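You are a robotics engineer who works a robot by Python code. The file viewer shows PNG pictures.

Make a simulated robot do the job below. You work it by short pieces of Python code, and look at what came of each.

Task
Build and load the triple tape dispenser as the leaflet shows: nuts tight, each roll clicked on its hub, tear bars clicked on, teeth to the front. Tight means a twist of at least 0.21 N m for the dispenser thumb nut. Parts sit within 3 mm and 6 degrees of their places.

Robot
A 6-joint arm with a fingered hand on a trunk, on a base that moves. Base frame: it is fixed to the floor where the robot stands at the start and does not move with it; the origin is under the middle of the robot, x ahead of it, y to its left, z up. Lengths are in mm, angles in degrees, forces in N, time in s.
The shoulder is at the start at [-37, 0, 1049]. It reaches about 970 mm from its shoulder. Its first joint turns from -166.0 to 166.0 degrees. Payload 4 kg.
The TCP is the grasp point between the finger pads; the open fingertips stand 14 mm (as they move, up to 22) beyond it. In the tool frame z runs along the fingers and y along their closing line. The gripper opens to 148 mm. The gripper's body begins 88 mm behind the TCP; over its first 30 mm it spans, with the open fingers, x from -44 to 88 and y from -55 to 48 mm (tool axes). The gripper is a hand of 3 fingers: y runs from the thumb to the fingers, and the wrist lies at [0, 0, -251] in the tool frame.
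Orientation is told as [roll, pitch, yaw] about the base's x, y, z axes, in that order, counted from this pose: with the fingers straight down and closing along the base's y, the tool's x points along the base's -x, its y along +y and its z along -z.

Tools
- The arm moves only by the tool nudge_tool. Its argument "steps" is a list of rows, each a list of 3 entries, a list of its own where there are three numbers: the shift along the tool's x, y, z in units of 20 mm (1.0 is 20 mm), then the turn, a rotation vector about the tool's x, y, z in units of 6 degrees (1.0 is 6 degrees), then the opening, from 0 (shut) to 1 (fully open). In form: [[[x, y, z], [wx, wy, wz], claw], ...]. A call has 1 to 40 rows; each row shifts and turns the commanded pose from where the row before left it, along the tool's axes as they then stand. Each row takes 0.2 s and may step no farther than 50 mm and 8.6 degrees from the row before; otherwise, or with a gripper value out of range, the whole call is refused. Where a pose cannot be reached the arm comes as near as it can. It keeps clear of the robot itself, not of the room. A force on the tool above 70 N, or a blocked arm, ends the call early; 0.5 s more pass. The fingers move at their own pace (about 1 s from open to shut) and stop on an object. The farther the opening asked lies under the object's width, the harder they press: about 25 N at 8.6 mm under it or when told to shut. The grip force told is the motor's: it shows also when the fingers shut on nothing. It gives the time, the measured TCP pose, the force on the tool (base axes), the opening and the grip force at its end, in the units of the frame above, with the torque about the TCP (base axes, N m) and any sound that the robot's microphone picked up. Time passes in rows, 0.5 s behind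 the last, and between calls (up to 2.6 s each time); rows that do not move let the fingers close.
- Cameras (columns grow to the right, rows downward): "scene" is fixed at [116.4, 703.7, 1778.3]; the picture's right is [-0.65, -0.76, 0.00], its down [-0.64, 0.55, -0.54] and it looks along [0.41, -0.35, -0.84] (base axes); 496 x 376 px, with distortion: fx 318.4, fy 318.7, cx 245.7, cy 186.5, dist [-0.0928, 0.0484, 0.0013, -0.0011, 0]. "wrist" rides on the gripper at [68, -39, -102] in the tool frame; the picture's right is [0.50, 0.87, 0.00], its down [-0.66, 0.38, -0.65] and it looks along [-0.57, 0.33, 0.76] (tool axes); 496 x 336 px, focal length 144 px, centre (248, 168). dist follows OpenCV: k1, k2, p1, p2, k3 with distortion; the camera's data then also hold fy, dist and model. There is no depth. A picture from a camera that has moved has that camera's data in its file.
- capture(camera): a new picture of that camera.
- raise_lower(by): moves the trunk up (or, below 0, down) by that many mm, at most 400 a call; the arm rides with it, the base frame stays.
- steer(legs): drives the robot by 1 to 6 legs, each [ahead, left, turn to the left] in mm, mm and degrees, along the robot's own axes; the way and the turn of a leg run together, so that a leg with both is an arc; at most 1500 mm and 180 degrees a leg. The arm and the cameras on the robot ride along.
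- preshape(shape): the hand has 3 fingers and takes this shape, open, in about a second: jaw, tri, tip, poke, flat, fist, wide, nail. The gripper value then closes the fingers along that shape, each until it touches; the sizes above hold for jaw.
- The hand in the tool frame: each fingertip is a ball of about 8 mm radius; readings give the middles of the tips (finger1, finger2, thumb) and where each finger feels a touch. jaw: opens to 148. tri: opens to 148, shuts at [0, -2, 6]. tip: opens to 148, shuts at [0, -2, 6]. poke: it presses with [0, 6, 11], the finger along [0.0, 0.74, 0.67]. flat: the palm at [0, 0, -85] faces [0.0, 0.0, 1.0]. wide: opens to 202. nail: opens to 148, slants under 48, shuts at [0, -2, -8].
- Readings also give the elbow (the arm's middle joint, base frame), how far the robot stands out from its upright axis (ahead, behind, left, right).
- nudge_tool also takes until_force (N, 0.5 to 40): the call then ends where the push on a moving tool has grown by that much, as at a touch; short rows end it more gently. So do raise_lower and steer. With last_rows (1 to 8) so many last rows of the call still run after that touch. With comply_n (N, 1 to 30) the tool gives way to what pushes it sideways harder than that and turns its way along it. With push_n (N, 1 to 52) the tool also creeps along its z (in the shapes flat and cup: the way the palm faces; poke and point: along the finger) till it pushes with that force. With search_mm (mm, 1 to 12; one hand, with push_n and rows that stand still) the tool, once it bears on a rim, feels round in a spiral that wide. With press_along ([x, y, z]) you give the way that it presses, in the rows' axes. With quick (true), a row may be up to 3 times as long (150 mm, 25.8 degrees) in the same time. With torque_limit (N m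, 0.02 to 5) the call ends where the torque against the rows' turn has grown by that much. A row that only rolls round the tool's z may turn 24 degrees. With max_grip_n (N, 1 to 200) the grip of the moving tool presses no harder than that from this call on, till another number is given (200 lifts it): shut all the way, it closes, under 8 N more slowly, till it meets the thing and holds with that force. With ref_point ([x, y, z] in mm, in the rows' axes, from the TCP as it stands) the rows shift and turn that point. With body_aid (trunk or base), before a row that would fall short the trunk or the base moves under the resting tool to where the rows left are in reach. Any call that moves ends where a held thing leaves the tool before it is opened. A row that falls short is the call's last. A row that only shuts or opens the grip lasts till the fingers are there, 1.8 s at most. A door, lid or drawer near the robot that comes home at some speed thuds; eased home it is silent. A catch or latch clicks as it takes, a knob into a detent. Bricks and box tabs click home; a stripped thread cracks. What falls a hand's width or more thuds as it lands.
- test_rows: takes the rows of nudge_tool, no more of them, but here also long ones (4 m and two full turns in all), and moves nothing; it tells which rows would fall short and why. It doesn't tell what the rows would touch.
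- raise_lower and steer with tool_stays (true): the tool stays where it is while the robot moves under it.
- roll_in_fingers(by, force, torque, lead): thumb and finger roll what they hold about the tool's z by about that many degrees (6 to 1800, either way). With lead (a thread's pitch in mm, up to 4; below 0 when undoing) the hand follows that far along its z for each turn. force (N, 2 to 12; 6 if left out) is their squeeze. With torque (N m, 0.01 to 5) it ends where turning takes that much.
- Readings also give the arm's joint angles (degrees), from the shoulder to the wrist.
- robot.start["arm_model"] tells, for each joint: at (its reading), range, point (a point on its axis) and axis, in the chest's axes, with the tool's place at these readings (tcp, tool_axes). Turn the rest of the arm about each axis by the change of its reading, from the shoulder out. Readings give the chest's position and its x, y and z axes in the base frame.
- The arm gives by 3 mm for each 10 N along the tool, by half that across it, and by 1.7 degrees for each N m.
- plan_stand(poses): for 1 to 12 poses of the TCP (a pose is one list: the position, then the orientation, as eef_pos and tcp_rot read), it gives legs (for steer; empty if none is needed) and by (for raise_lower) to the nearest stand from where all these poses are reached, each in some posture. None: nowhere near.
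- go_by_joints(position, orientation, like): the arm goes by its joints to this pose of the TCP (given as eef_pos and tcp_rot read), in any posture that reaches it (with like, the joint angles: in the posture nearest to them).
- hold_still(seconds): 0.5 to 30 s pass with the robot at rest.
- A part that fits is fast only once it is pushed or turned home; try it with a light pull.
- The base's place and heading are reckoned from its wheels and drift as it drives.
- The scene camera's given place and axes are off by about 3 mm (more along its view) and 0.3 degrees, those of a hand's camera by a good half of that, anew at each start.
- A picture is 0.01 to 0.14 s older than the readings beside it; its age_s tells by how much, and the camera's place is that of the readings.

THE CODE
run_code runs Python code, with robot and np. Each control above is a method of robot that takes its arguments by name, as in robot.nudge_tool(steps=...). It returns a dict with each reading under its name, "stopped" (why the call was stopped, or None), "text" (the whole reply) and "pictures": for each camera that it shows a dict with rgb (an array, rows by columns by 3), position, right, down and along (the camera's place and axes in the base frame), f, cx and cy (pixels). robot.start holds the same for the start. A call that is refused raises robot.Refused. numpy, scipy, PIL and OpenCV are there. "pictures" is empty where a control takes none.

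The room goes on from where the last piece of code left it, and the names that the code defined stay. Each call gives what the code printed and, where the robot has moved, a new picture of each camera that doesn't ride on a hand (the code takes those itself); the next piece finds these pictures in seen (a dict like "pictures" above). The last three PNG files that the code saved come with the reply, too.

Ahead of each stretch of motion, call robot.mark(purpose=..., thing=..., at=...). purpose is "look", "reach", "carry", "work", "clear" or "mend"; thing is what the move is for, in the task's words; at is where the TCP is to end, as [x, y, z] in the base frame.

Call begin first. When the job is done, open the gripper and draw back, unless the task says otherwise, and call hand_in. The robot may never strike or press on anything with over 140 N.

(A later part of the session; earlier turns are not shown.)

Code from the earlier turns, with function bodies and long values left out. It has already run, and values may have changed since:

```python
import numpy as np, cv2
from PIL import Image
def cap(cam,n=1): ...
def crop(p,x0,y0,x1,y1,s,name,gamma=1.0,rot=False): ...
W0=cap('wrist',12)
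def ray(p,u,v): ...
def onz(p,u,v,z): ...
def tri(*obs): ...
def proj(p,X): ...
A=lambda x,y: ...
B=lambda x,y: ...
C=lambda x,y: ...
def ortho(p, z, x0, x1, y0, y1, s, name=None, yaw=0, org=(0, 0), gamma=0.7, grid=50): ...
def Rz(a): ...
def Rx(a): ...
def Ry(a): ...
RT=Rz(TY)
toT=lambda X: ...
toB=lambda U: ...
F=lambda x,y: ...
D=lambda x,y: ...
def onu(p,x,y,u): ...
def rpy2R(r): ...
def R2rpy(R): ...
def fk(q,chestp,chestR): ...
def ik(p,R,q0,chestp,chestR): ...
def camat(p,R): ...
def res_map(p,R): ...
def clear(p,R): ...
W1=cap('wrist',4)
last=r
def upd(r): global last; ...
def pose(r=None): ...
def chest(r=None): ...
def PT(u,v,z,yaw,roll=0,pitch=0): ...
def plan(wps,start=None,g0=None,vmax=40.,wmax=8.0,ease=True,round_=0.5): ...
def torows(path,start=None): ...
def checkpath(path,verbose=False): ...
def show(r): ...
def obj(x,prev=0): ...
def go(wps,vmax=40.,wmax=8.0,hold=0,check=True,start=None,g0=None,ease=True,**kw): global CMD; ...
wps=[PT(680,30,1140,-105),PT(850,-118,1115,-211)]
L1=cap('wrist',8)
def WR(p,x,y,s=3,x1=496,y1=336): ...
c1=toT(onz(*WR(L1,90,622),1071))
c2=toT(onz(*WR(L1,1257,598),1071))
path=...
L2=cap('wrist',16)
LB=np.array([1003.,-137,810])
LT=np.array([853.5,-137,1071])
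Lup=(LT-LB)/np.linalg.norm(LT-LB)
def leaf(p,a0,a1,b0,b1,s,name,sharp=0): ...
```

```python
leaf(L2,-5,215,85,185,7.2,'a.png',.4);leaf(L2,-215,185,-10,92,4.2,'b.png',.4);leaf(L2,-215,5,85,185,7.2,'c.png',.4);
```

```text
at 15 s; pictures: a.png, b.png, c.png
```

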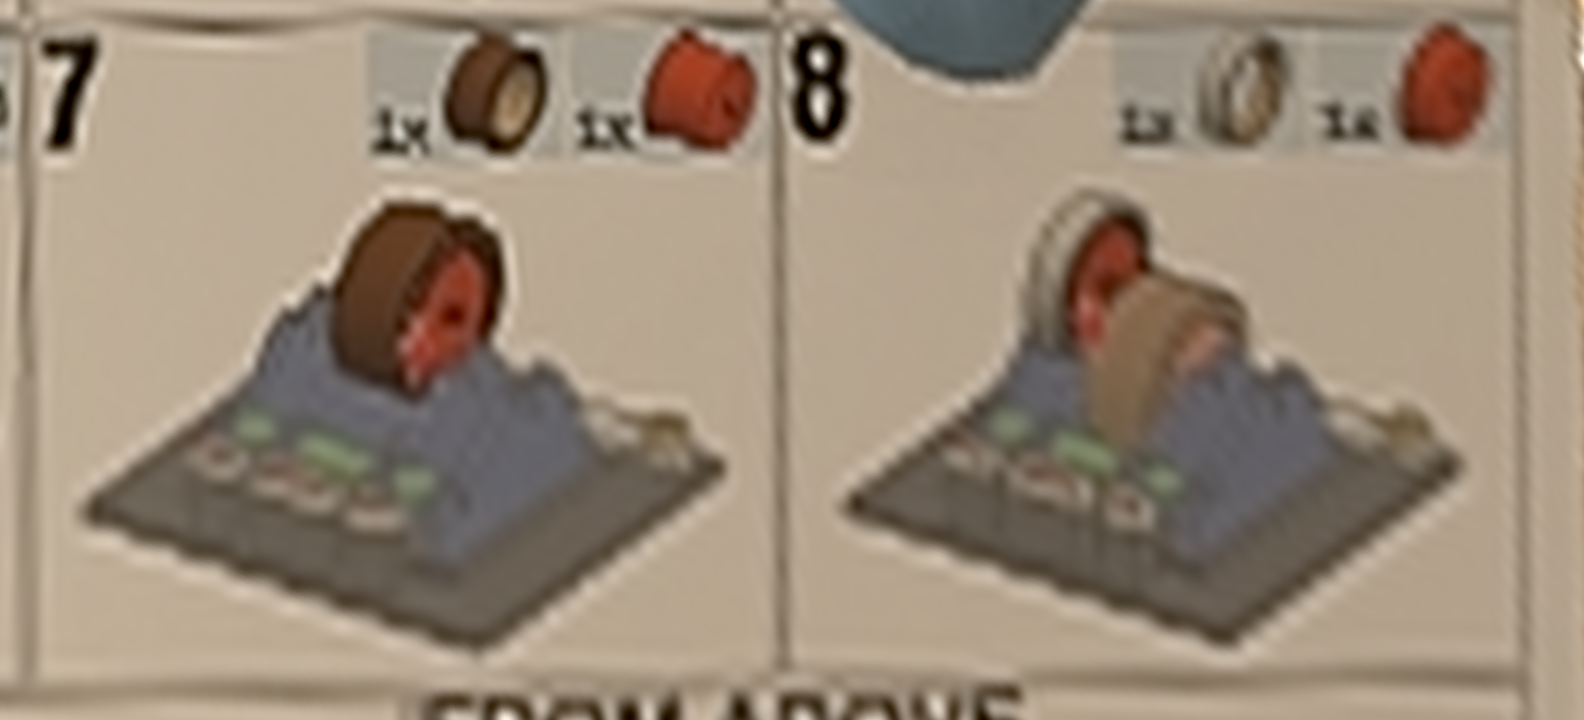

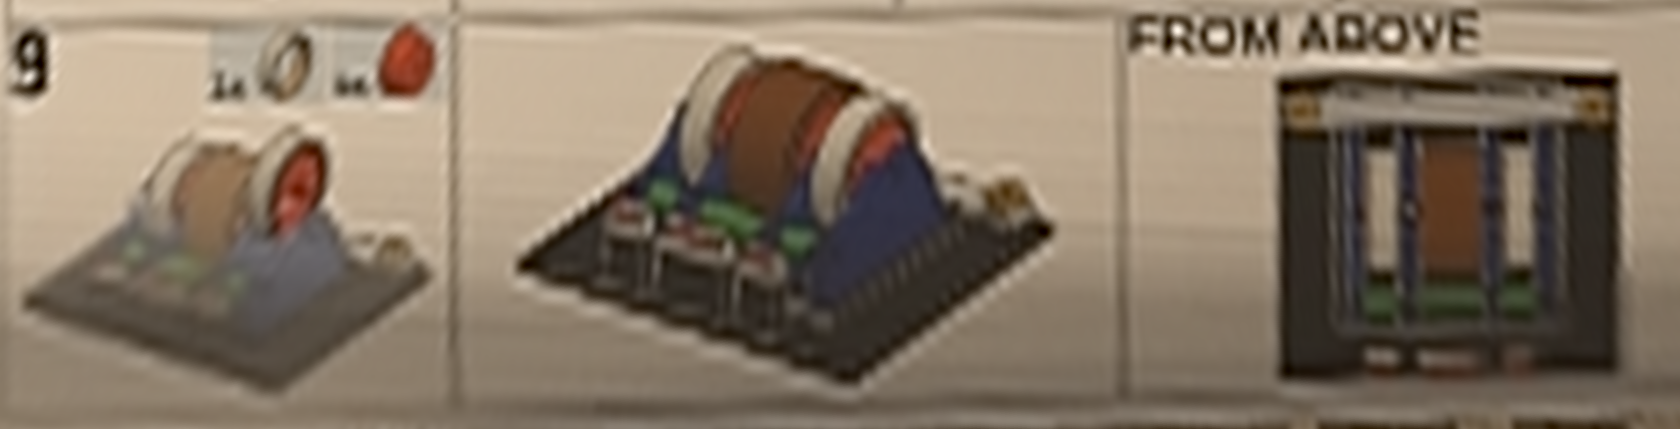

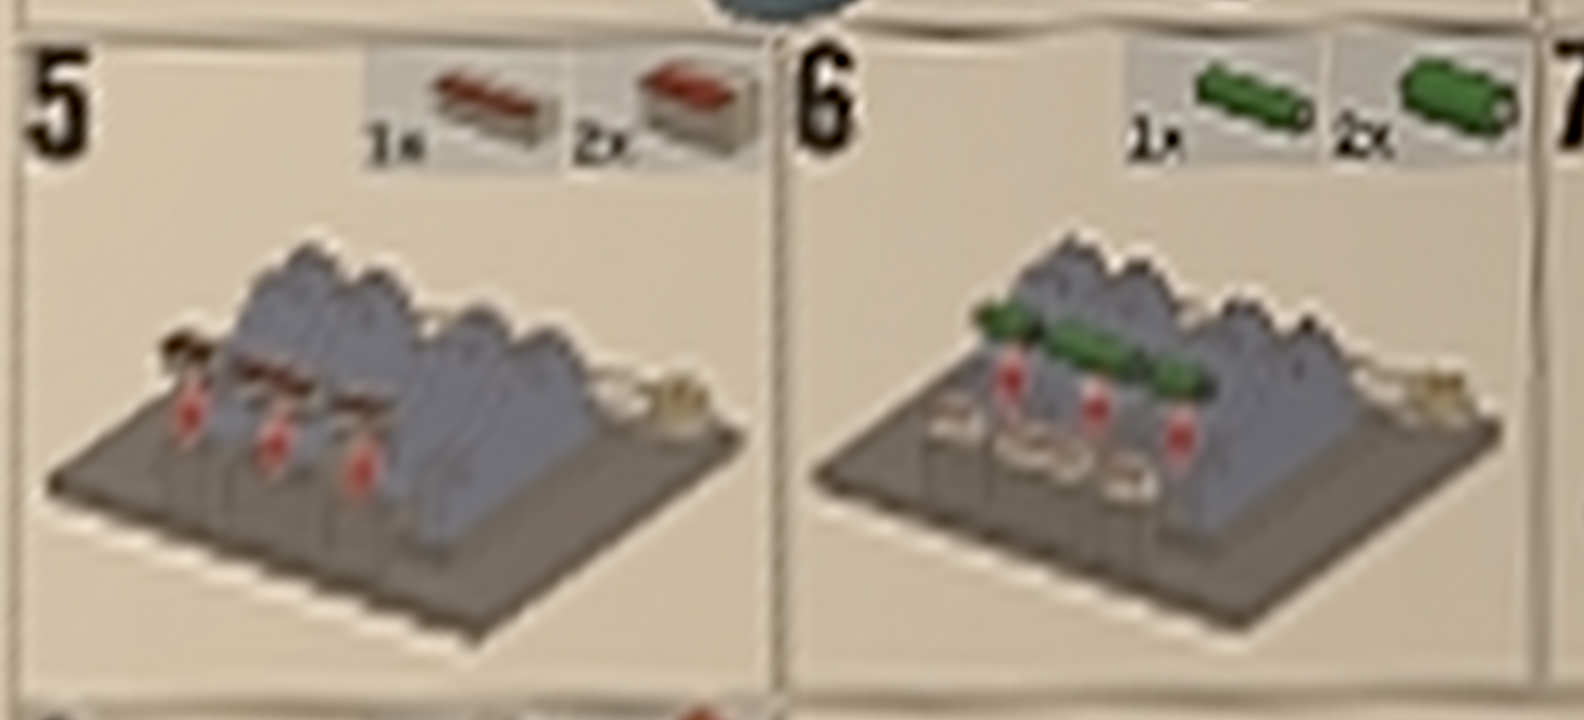

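```python
p_,R_=pose(); print('cam in tool',R_.T@(L2['position']-p_), np.round(R_.T@np.stack([L2['right'],L2['down'],L2['along']],1),3).tolist())
def plane(p,org,ex,ey,a0,a1,b0,b1,s,name=None,grid=10,gamma=0.6,gain=1.0,lab=20):
    """image right=+ex, up=+ey; table frame"""
    Aa,Bb=np.meshgrid(np.arange(a0,a1,1/s),np.arange(b1,b0,-1/s))
    Pw=toB(np.array(org,float)+Aa.reshape(-1,1)*np.array(ex,float)+Bb.reshape(-1,1)*np.array(ey,float))
    uv=proj(p,Pw).reshape(Aa.shape+(2,)).astype(np.float32)
    uv[((Pw-p['position'])@p['along']).reshape(Aa.shape)<=1]=-10
    im=cv2.remap(p['rgb'].astype(np.float32),uv[...,0],uv[...,1],cv2.INTER_CUBIC)
    im=(255*(np.clip(im*gain,0,255)/255)**gamma).astype(np.uint8).copy()
    if grid:
        ov=im.copy()
        for g in range(int(np.ceil(a0/grid))*grid,int(a1)+1,grid): c=int(round((g-a0)*s)); cv2.line(ov,(c,0),(c,im.shape[0]),(0,255,255),1)
        for g in range(int(np.ceil(b0/grid))*grid,int(b1)+1,grid): c=int(round((b1-g)*s)); cv2.line(ov,(0,c),(im.shape[1],c),(0,255,255),1)
        im=cv2.addWeighted(ov,0.22,im,0.78,0)
        for g in range(int(np.ceil(a0/lab))*lab,int(a1)+1,lab): cv2.putText(im,str(g),(int(round((g-a0)*s))+2,12),0,0.42,(255,255,0),1)
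        for g in range(int(np.ceil(b0/lab))*lab,int(b1)+1,lab): cv2.putText(im,str(g),(0,int(round((b1-g)*s))-2),0,0.42,(255,255,0),1)
    if name: Image.fromarray(im).save(name)
    return im
S1=cap('scene',16)
ims=[plane(p,[0,-68,0],[1,0,0],[0,0,1],420,660,795,945,3.4,gamma=.5) for p in (S1,W0,W1)]
Image.fromarray(np.vstack([np.hstack(ims[:2]),np.hstack([ims[2],ims[2]*0])])).save('a.png')
crop(L1,150,170,300,210+30,10,'b.png',0.6,True)
```

```text
cam in tool [  68.4  -37.6 -103.7] [[0.498, -0.657, -0.566], [0.867, 0.378, 0.324], [0.001, -0.652, 0.758]]
at 15 s; pictures: a.png, b.png
```

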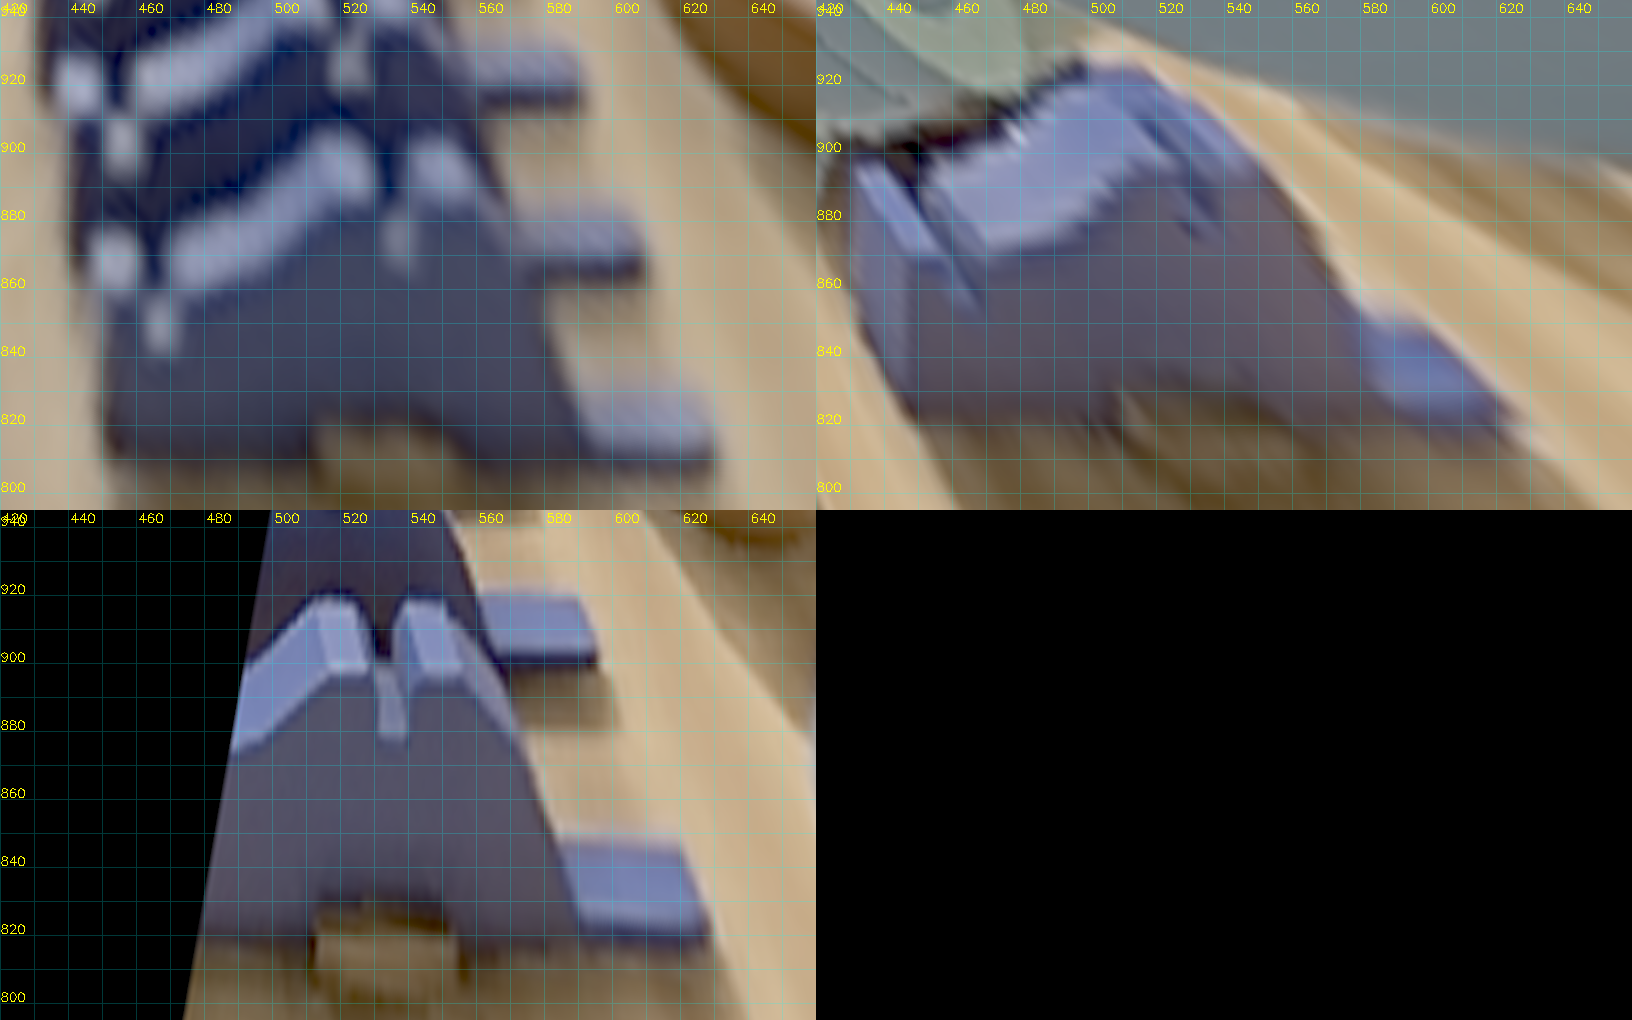

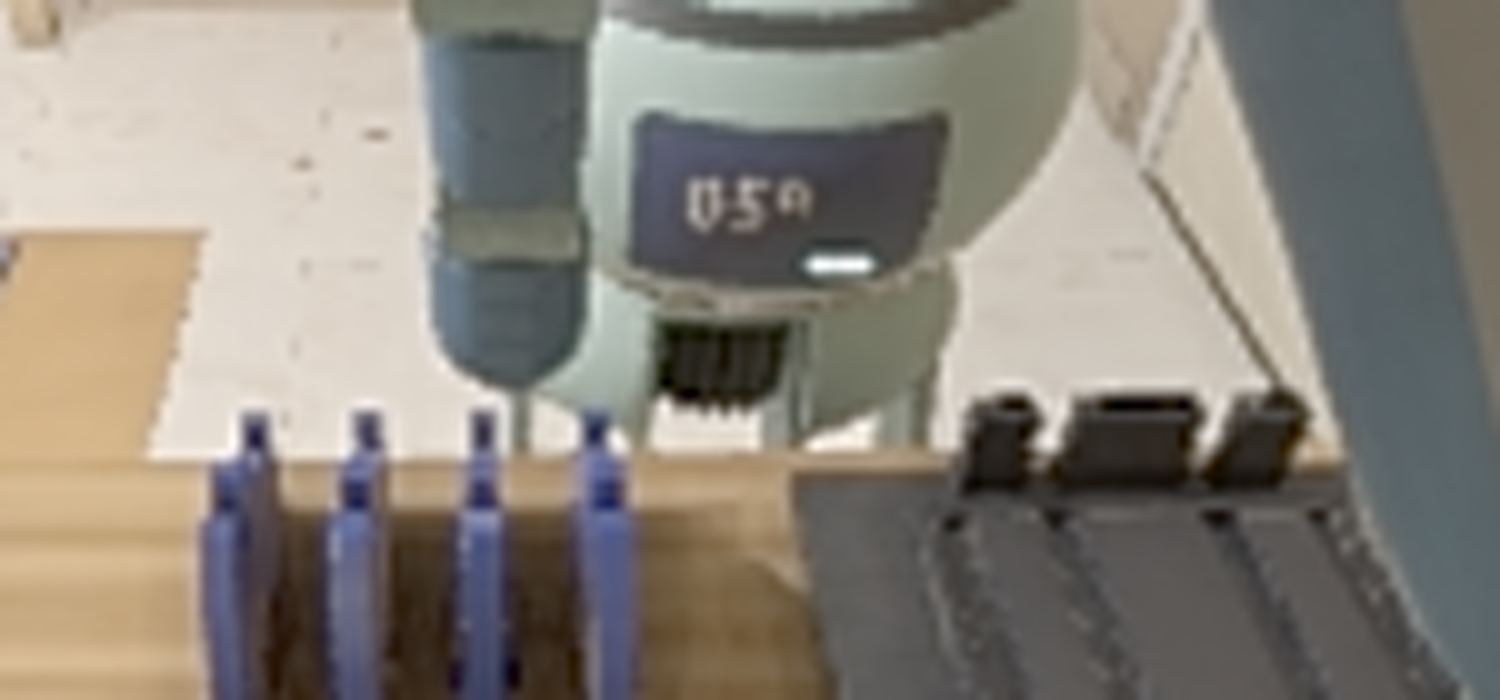

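```python
p_,R_=pose(); CAMp=R_.T@(L2['position']-p_); CAMR=R_.T@np.stack([L2['right'],L2['down'],L2['along']],1)
wps=[PT(866,-120,1100,-211)+(1,),PT(820,-114,1125,-207)+(1,),PT(740,-105,1118,-200)+(1,),PT(545,-72,950,-180)+(40/148,)]
path=plan(wps); print([round(float(min(clear(toT(p),RT.T@R))),0) for p,R,g in path])
robot.mark(purpose='reach',thing='side plate',at=list(toB([535,-72,865])))
go(wps,hold=1)
P1=cap('wrist',8); crop(P1,0,0,496,336,3,'w.png',0.7,True)
S2=cap('scene',8); crop(S2,240,40,400,200,7,'a.png',0.7)
```

```text
[37.0, 47.0, 39.0, 37.0, 49.0, 71.0, 95.0, 120.0, 147.0, 161.0, 179.0, 201.0, 213.0]
rows 13 ik err 0.0 qmin [10.  13.1 29.8  0.5 27.1 72.6] qmax [ 13.2  55.4 131.1   2.6  89.8 109. ]
t 18.7 T: [546.7 -72.2 949. ] rpyT [  -0.1    0.1 -179.8] F [ 0.6 -0.2  0. ] M [0.01, 0.01, 0.02] w 39.3 ff 0.0 q [13.4, 17.1, 0.0, 130.9, 3.0, 26.9, 71.7]
    fingertips: [[20.8, 11.7, 4.3], [-20.9, 12.0, 5.3], [0.0, -28.7, 6.5]]
    joints allow a turn about the tool's z of: [100.0, -240.0]
    stops so far: 1
at 19 s; pictures: scene, w.png, a.png
```

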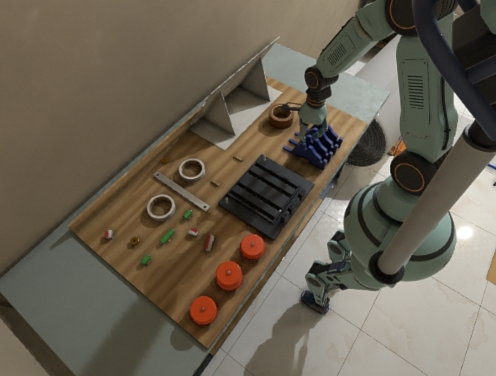

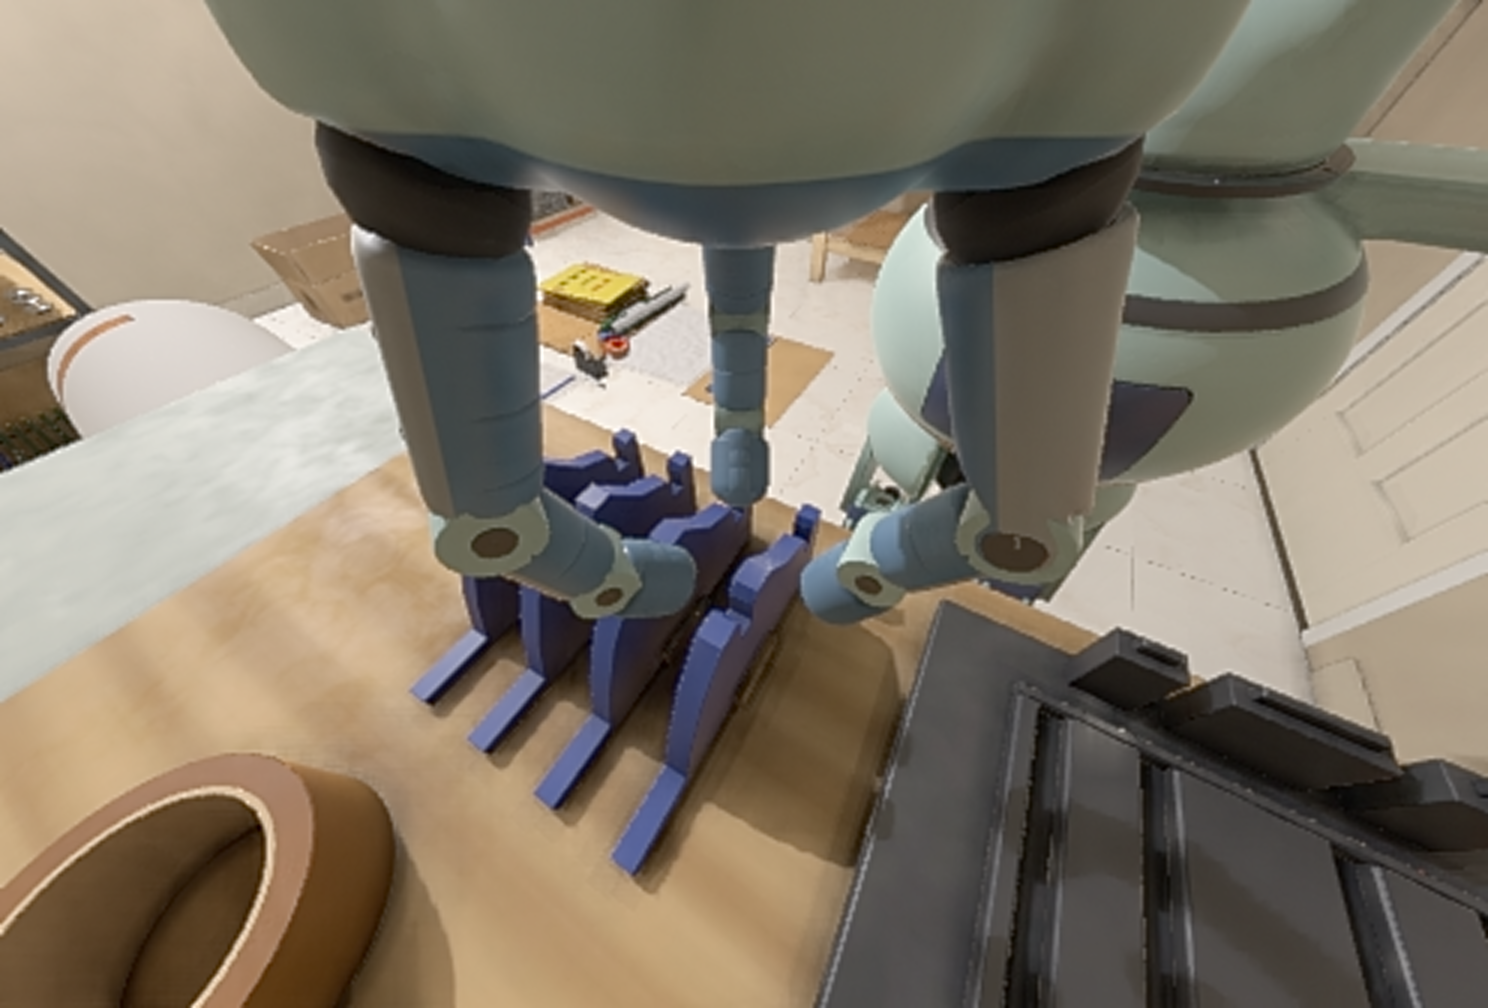

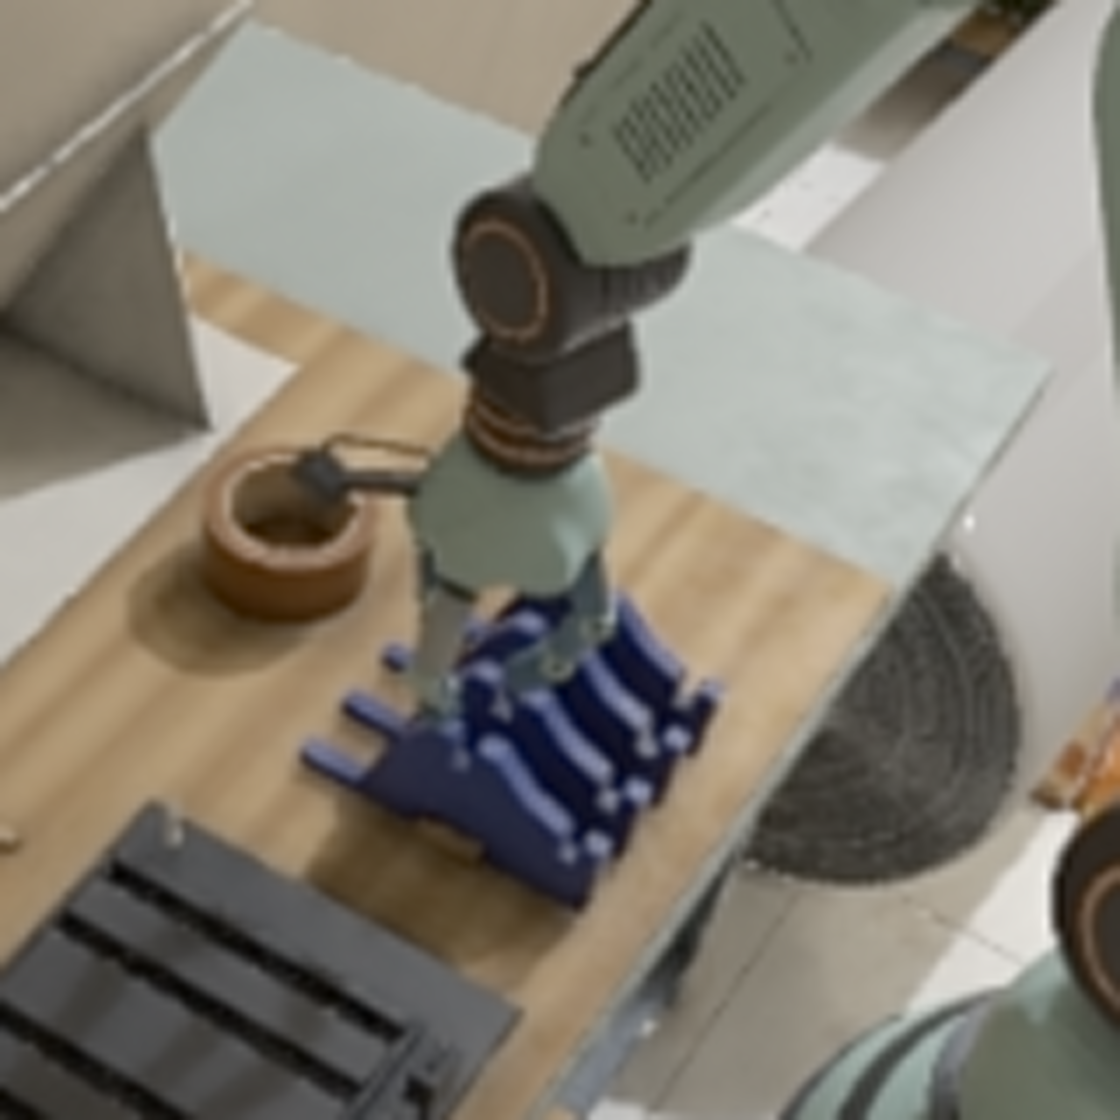

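```python
def toolray(p,r,x,y):
    o,d=ray(p,x,y); P,R=pose(r); return R.T@(o-P),R.T@d
def fingerpt(p,r,x,y,ang,off):
    o,d=toolray(p,r,x,y); e=np.array([np.cos(np.radians(ang)),np.sin(np.radians(ang)),0]); n=np.array([-e[1],e[0],0])
    if o@n<0: n=-n
    X=o+d*(off-o@n)/(d@n); return np.array([X@e,X[2]])
rP1=last
for n,pt,ang,off in [('f1 knuckle',(497,542),30,9),('f1 dip',(608,597),30,8),('f1 tipend',(697,578),30,0),('th knuckle',(1013,550),270,9),('th dip',(867,583),270,8),('th tipend',(800,590),270,0),('th base',(1040,250),270,0),('th outer',(1085,560),270,0)]:
    print(n,fingerpt(P1,rP1,*WR(P1,*pt)[1:],ang,off))
def overlay(p,pts,name,x0=0,y0=0,x1=496,y1=336,s=3,gamma=.7,rot=True,segs=(),frameT=True,gain=1.):
    im=p['rgb'][y0:y1,x0:x1]; im=255*(np.clip(im*gain,0,255)/255.)**gamma
    im=np.clip(cv2.resize(im.astype(np.float32),None,fx=s,fy=s,interpolation=cv2.INTER_CUBIC),0,255).astype(np.uint8)
    if rot: im=np.ascontiguousarray(im[::-1,::-1])
    def px(X):
        uv=proj(p,toB(X) if frameT else X)
        if rot: return np.stack([(x1-uv[:,0]-.5)*s-.5,(y1-uv[:,1]-.5)*s-.5],1)
        return np.stack([(uv[:,0]-x0+.5)*s-.5,(uv[:,1]-y0+.5)*s-.5],1)
    for X in pts:
        c=px(np.array([X]))[0]; cv2.drawMarker(im,(int(round(c[0])),int(round(c[1]))),(0,255,0),cv2.MARKER_CROSS,12,1)
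    for sg in segs:
        c=px(np.array(sg,float)); cv2.polylines(im,[np.round(c*16).astype(np.int32)],False,(255,255,0),1,cv2.LINE_AA,4)
    if name: Image.fromarray(im).save(name)
    return im
P_,R_=pose()
overlay(P1,[toT(P_+R_@np.array(t)) for t in last['fingertips']],'a.png',200,30,370,210,8,.6)
crop(W1,0,0,170,90,9,'b.png',.6,True)
crop(P1,0,0,240,150,6,'c.png',.5,True)
```

```text
f1 knuckle [ 53.9 -42.8]
f1 dip [ 41.7 -10.5]
f1 tipend [16.2 13.7]
th knuckle [ 57.9 -43.4]
th dip [ 38.5 -14.4]
th tipend [21.  16.9]
th base [ 41.6 -84.1]
th outer [ 70.9 -38.4]
at 19 s; pictures: a.png, b.png, c.png
```

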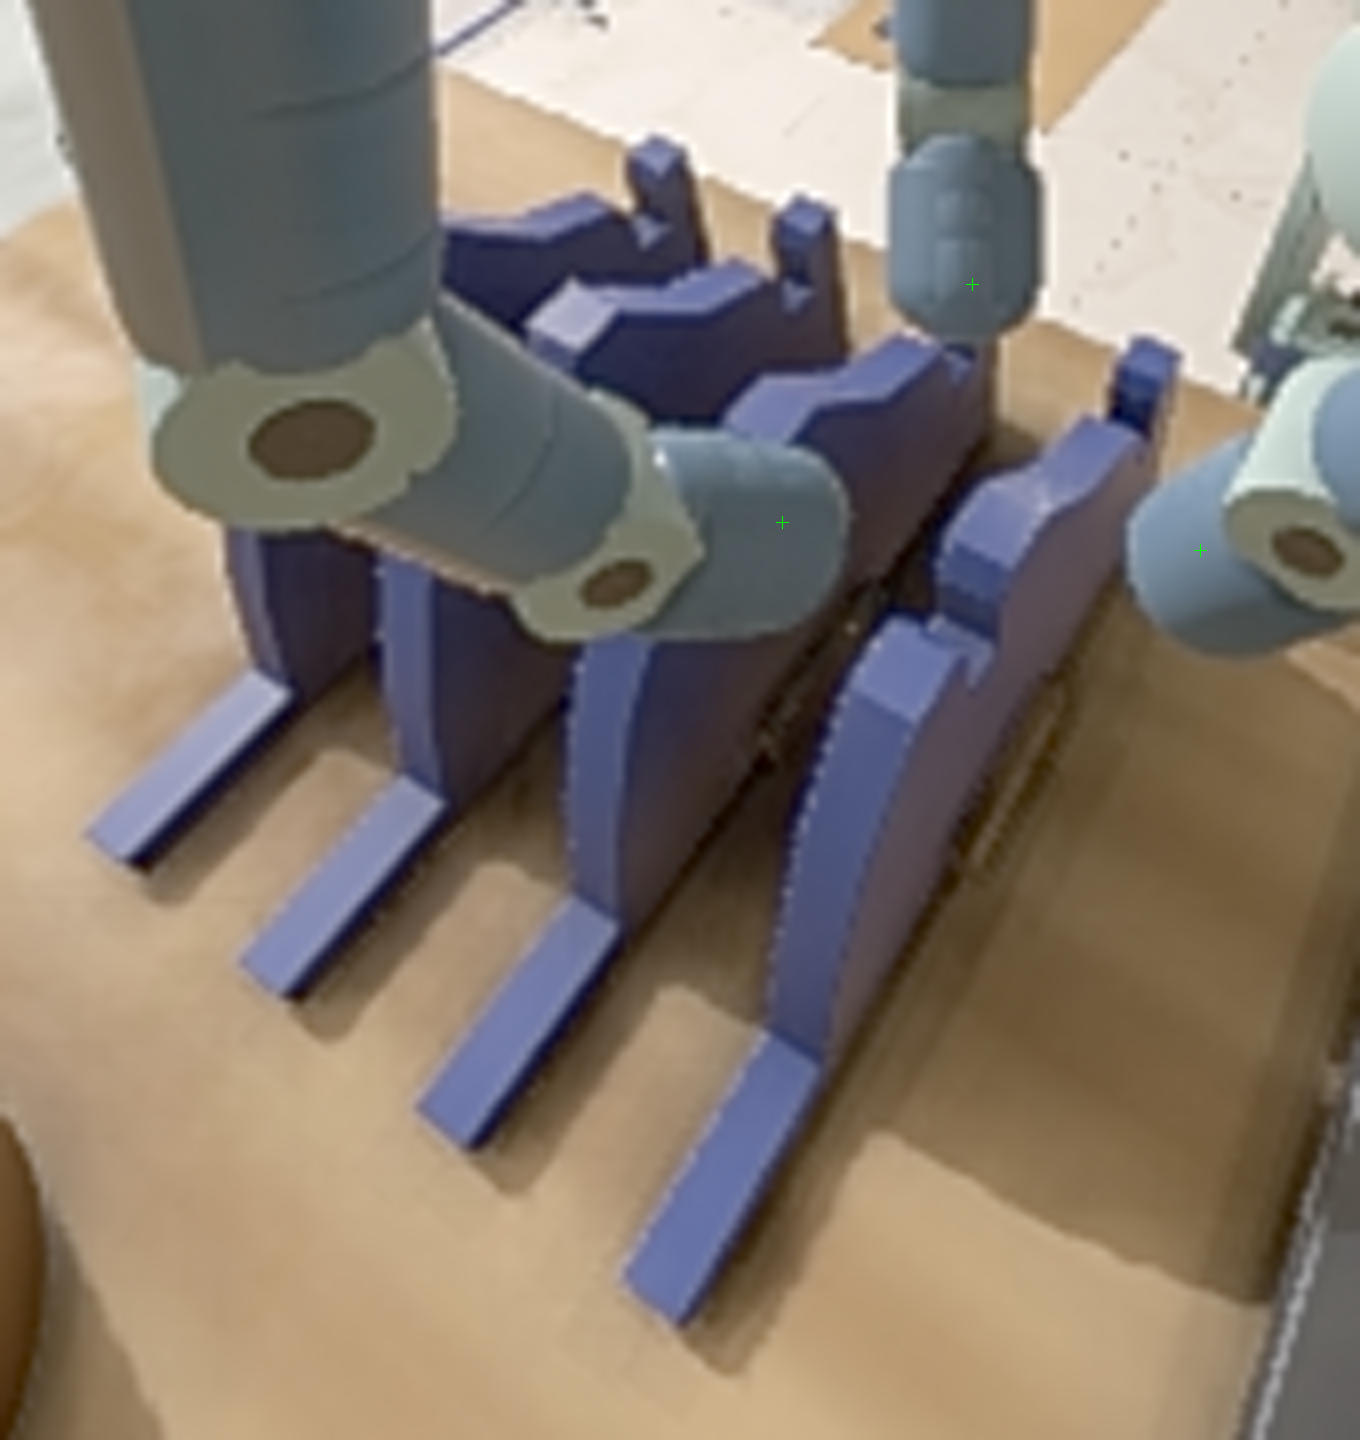

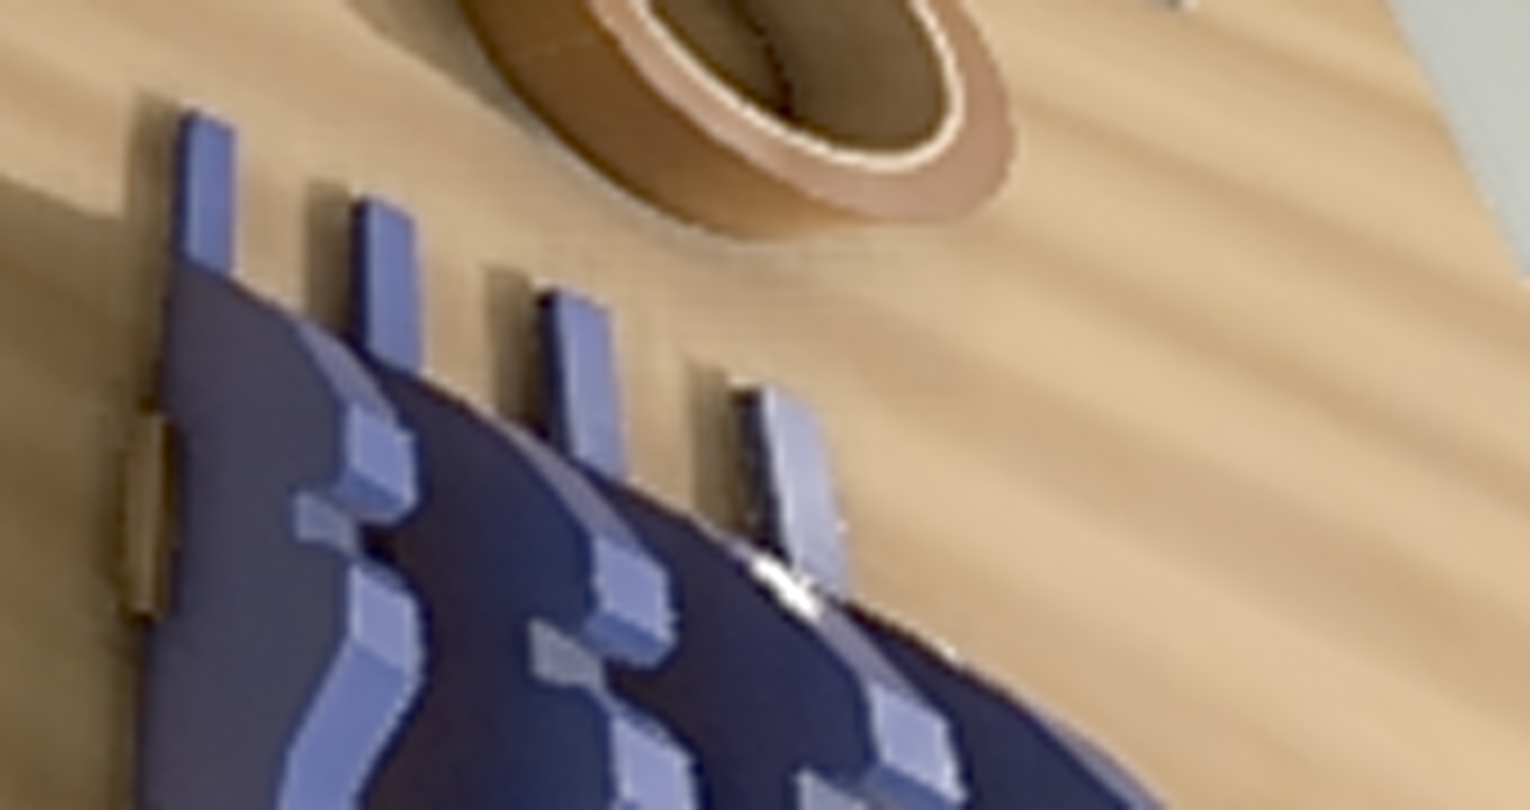

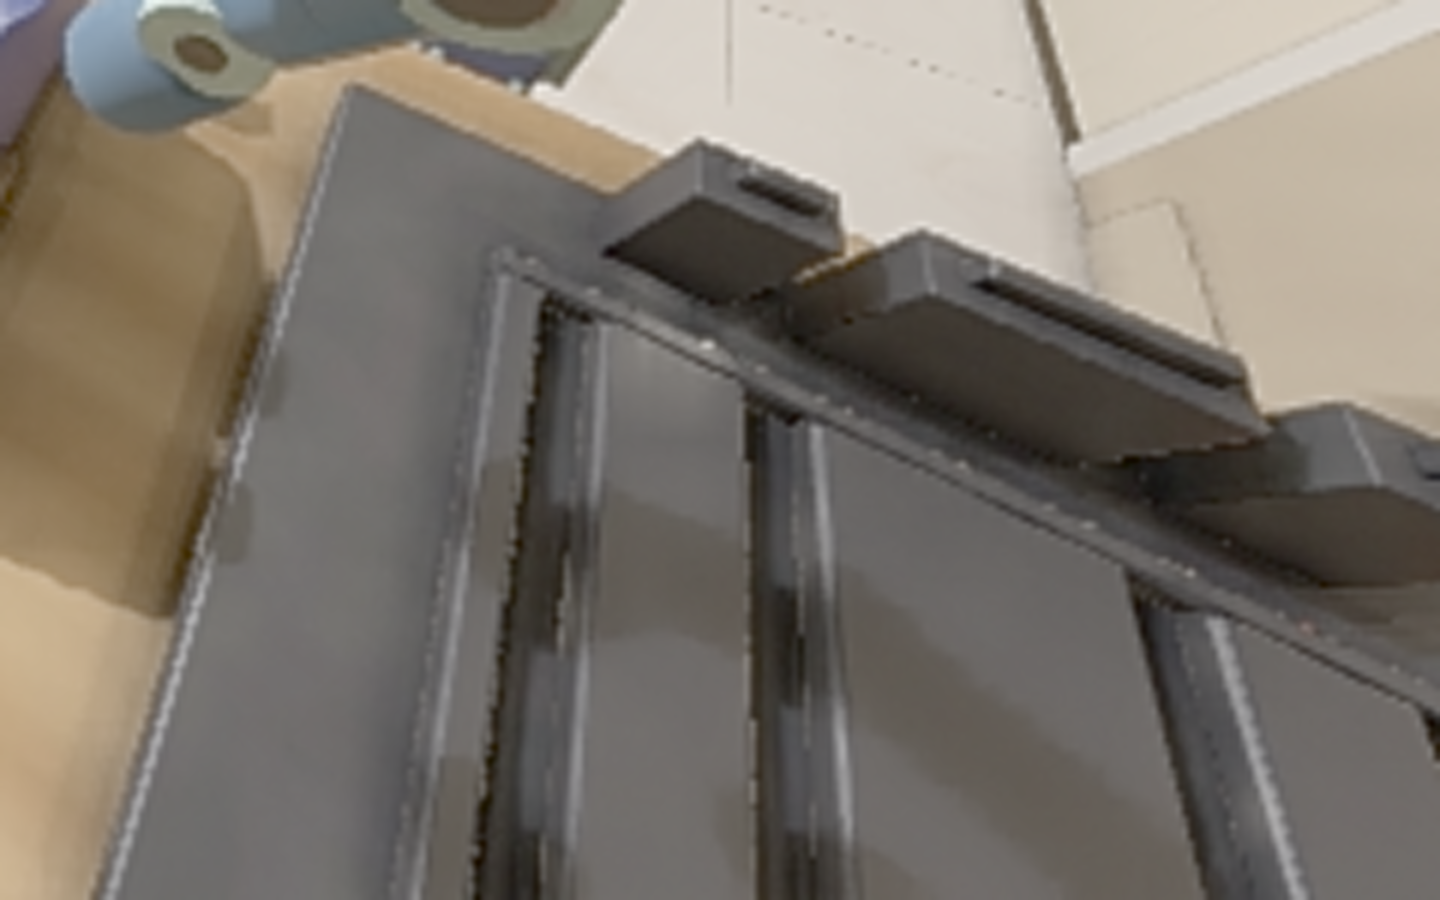

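```python
a=lambda x,y:WR(P1,x,y,8,370,210); b=lambda x,y:WR(W1,x,y,9,170,90); c=lambda x,y:WR(P1,x,y,6,240,150)
def T3(*o):
    X,e=tri(*o); return toT(X),e
for n,o in dict(t1L=(a(680,1325),b(192,112)),t1R=(a(622,1280),b(235,128)),top1L=(a(915,725),b(345,405)),top1R=(a(845,690),b(412,435)),t2L=(a(285,1000),b(368,197)),t2R=(a(240,965),b(413,215)),t3L=(a(130,868),b(558,287)),t3R=(a(85,835),b(607,308)),
   basecorner=(c(353,88),WR(W1,895,993)),railcorner=(c(500,248),WR(W1,855,897))).items(): print(n,*T3(*o))
def top(p,z,u0,u1,v0,v1,s,name=None,**k):
    # up=+u, left=+v ; labels across show -v
    return plane(p,[0,0,z],[0,-1,0],[1,0,0],-v1,-v0,u0,u1,s,name,**k)
Image.fromarray(np.hstack([top(P1,824,430,700,-10,290,2.7,gamma=.5),top(W1,824,430,700,-10,290,2.7,gamma=.5)])).save('a.png')
crop(W1,160,0,310,160,8,'b.png',.5,True)
Image.fromarray(np.hstack([plane(p,[0,-72,0],[1,0,0],[0,0,1],420,660,795,915,3.4,gamma=.5) for p in (P1,W1)])).save('c.png')
```

```text
t1L [637.  -74.9 805. ] [1.6, 1.6]
t1R [637.7 -86.3 806.1] [1.1, 1.1]
top1L [559.4 -74.7 882.9] [0.2, 0.2]
top1R [560.3 -86.8 883.9] [0.4, 0.4]
t2L [ 638.  -142.   811.1] [20.1, 20.1]
t2R [ 635.6 -146.   824.1] [20.1, 20.1]
t3L [ 630.8 -165.8  842.2] [18.1, 18.1]
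t3R [ 629.2 -170.1  851.2] [18.1, 18.1]
basecorner [444.9   9.2 816.5] [0.9, 0.9]
railcorner [478.3  50.6 825.9] [1.0, 1.0]
at 19 s; pictures: a.png, b.png, c.png
```

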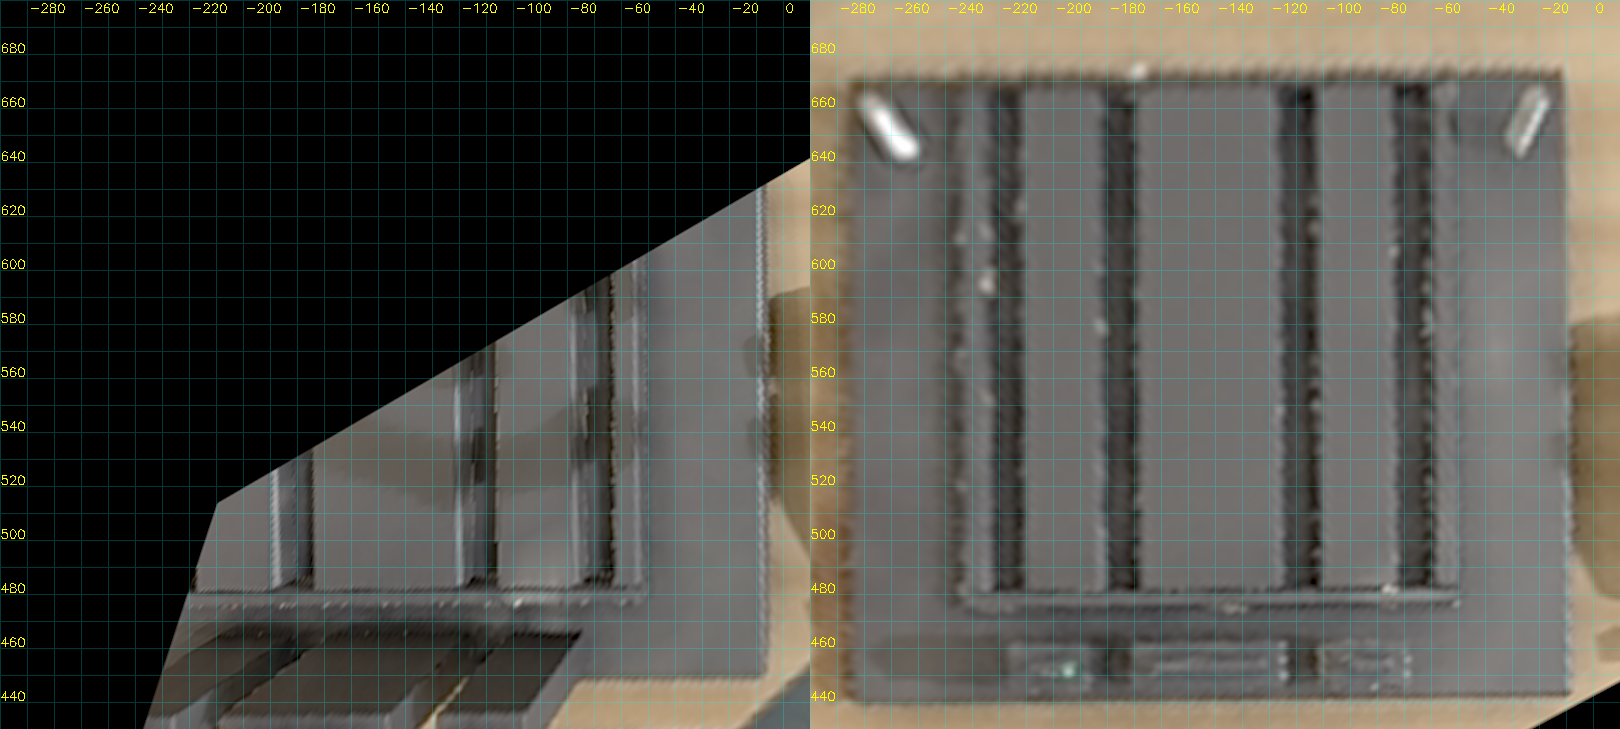

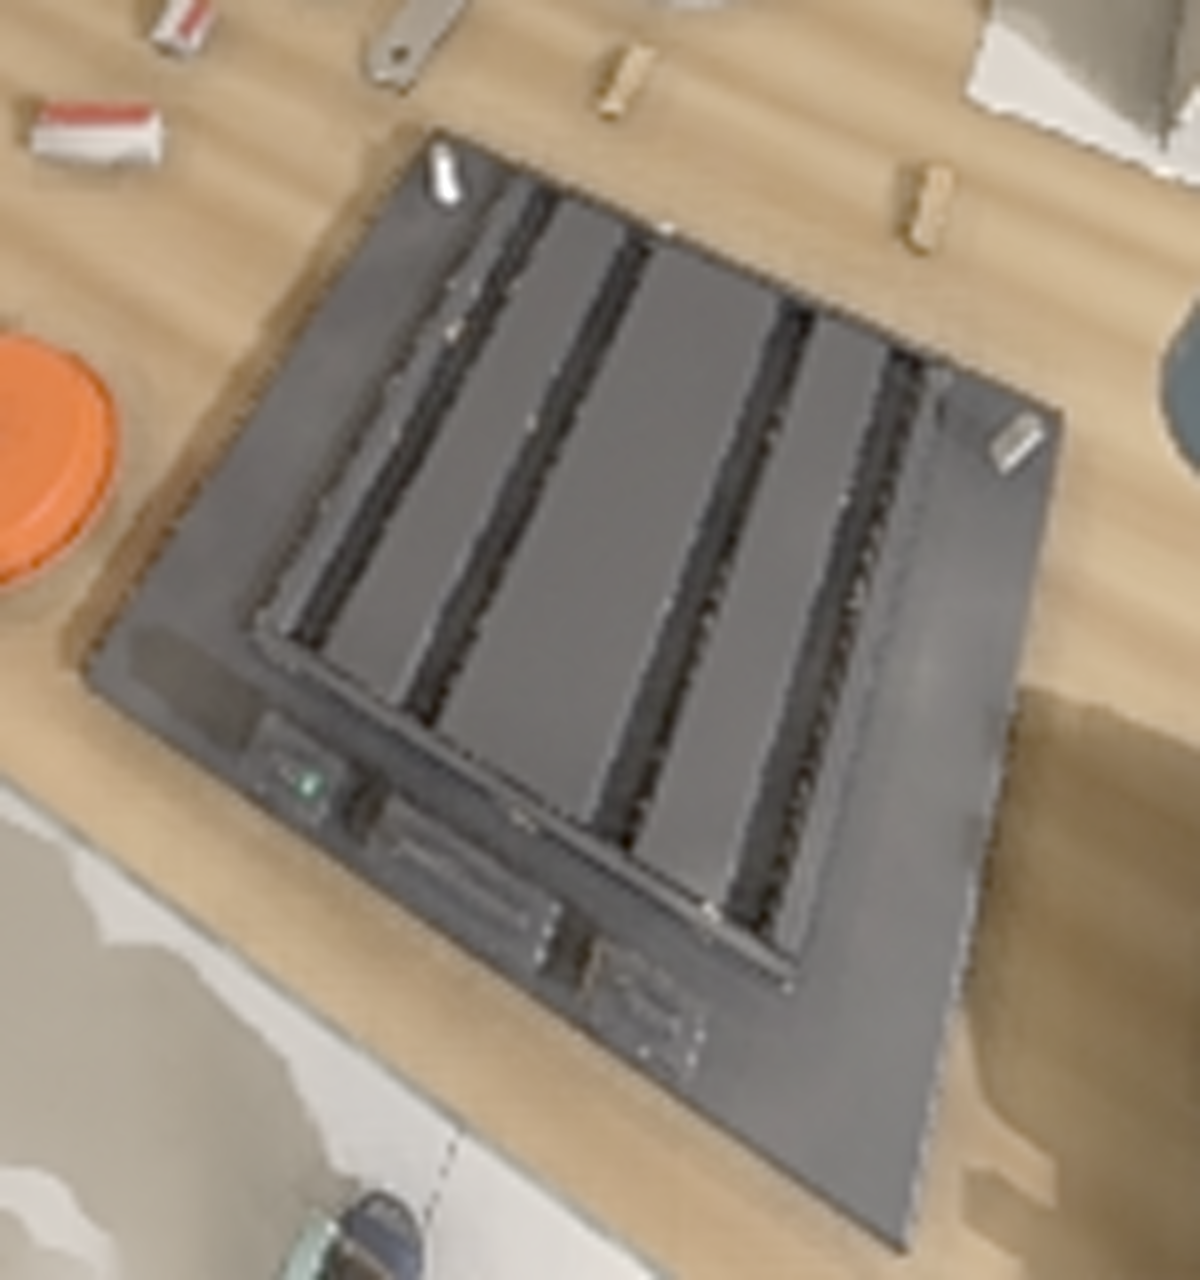

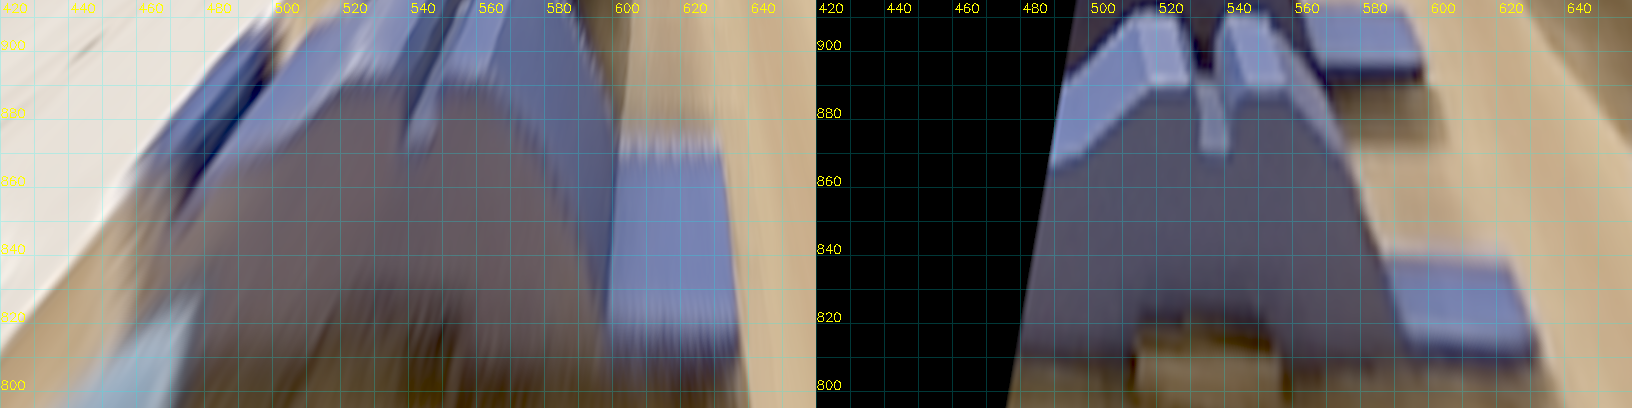

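```python
crop(L1,150,130,300,210,10,'a.png',.5,True)
crop(L1,0,0,120,200,7,'b.png',.7,True)
crop(W1,200,120,330,215,11,'c.png',.7,True)
```

```text
at 19 s; pictures: a.png, b.png, c.png
```

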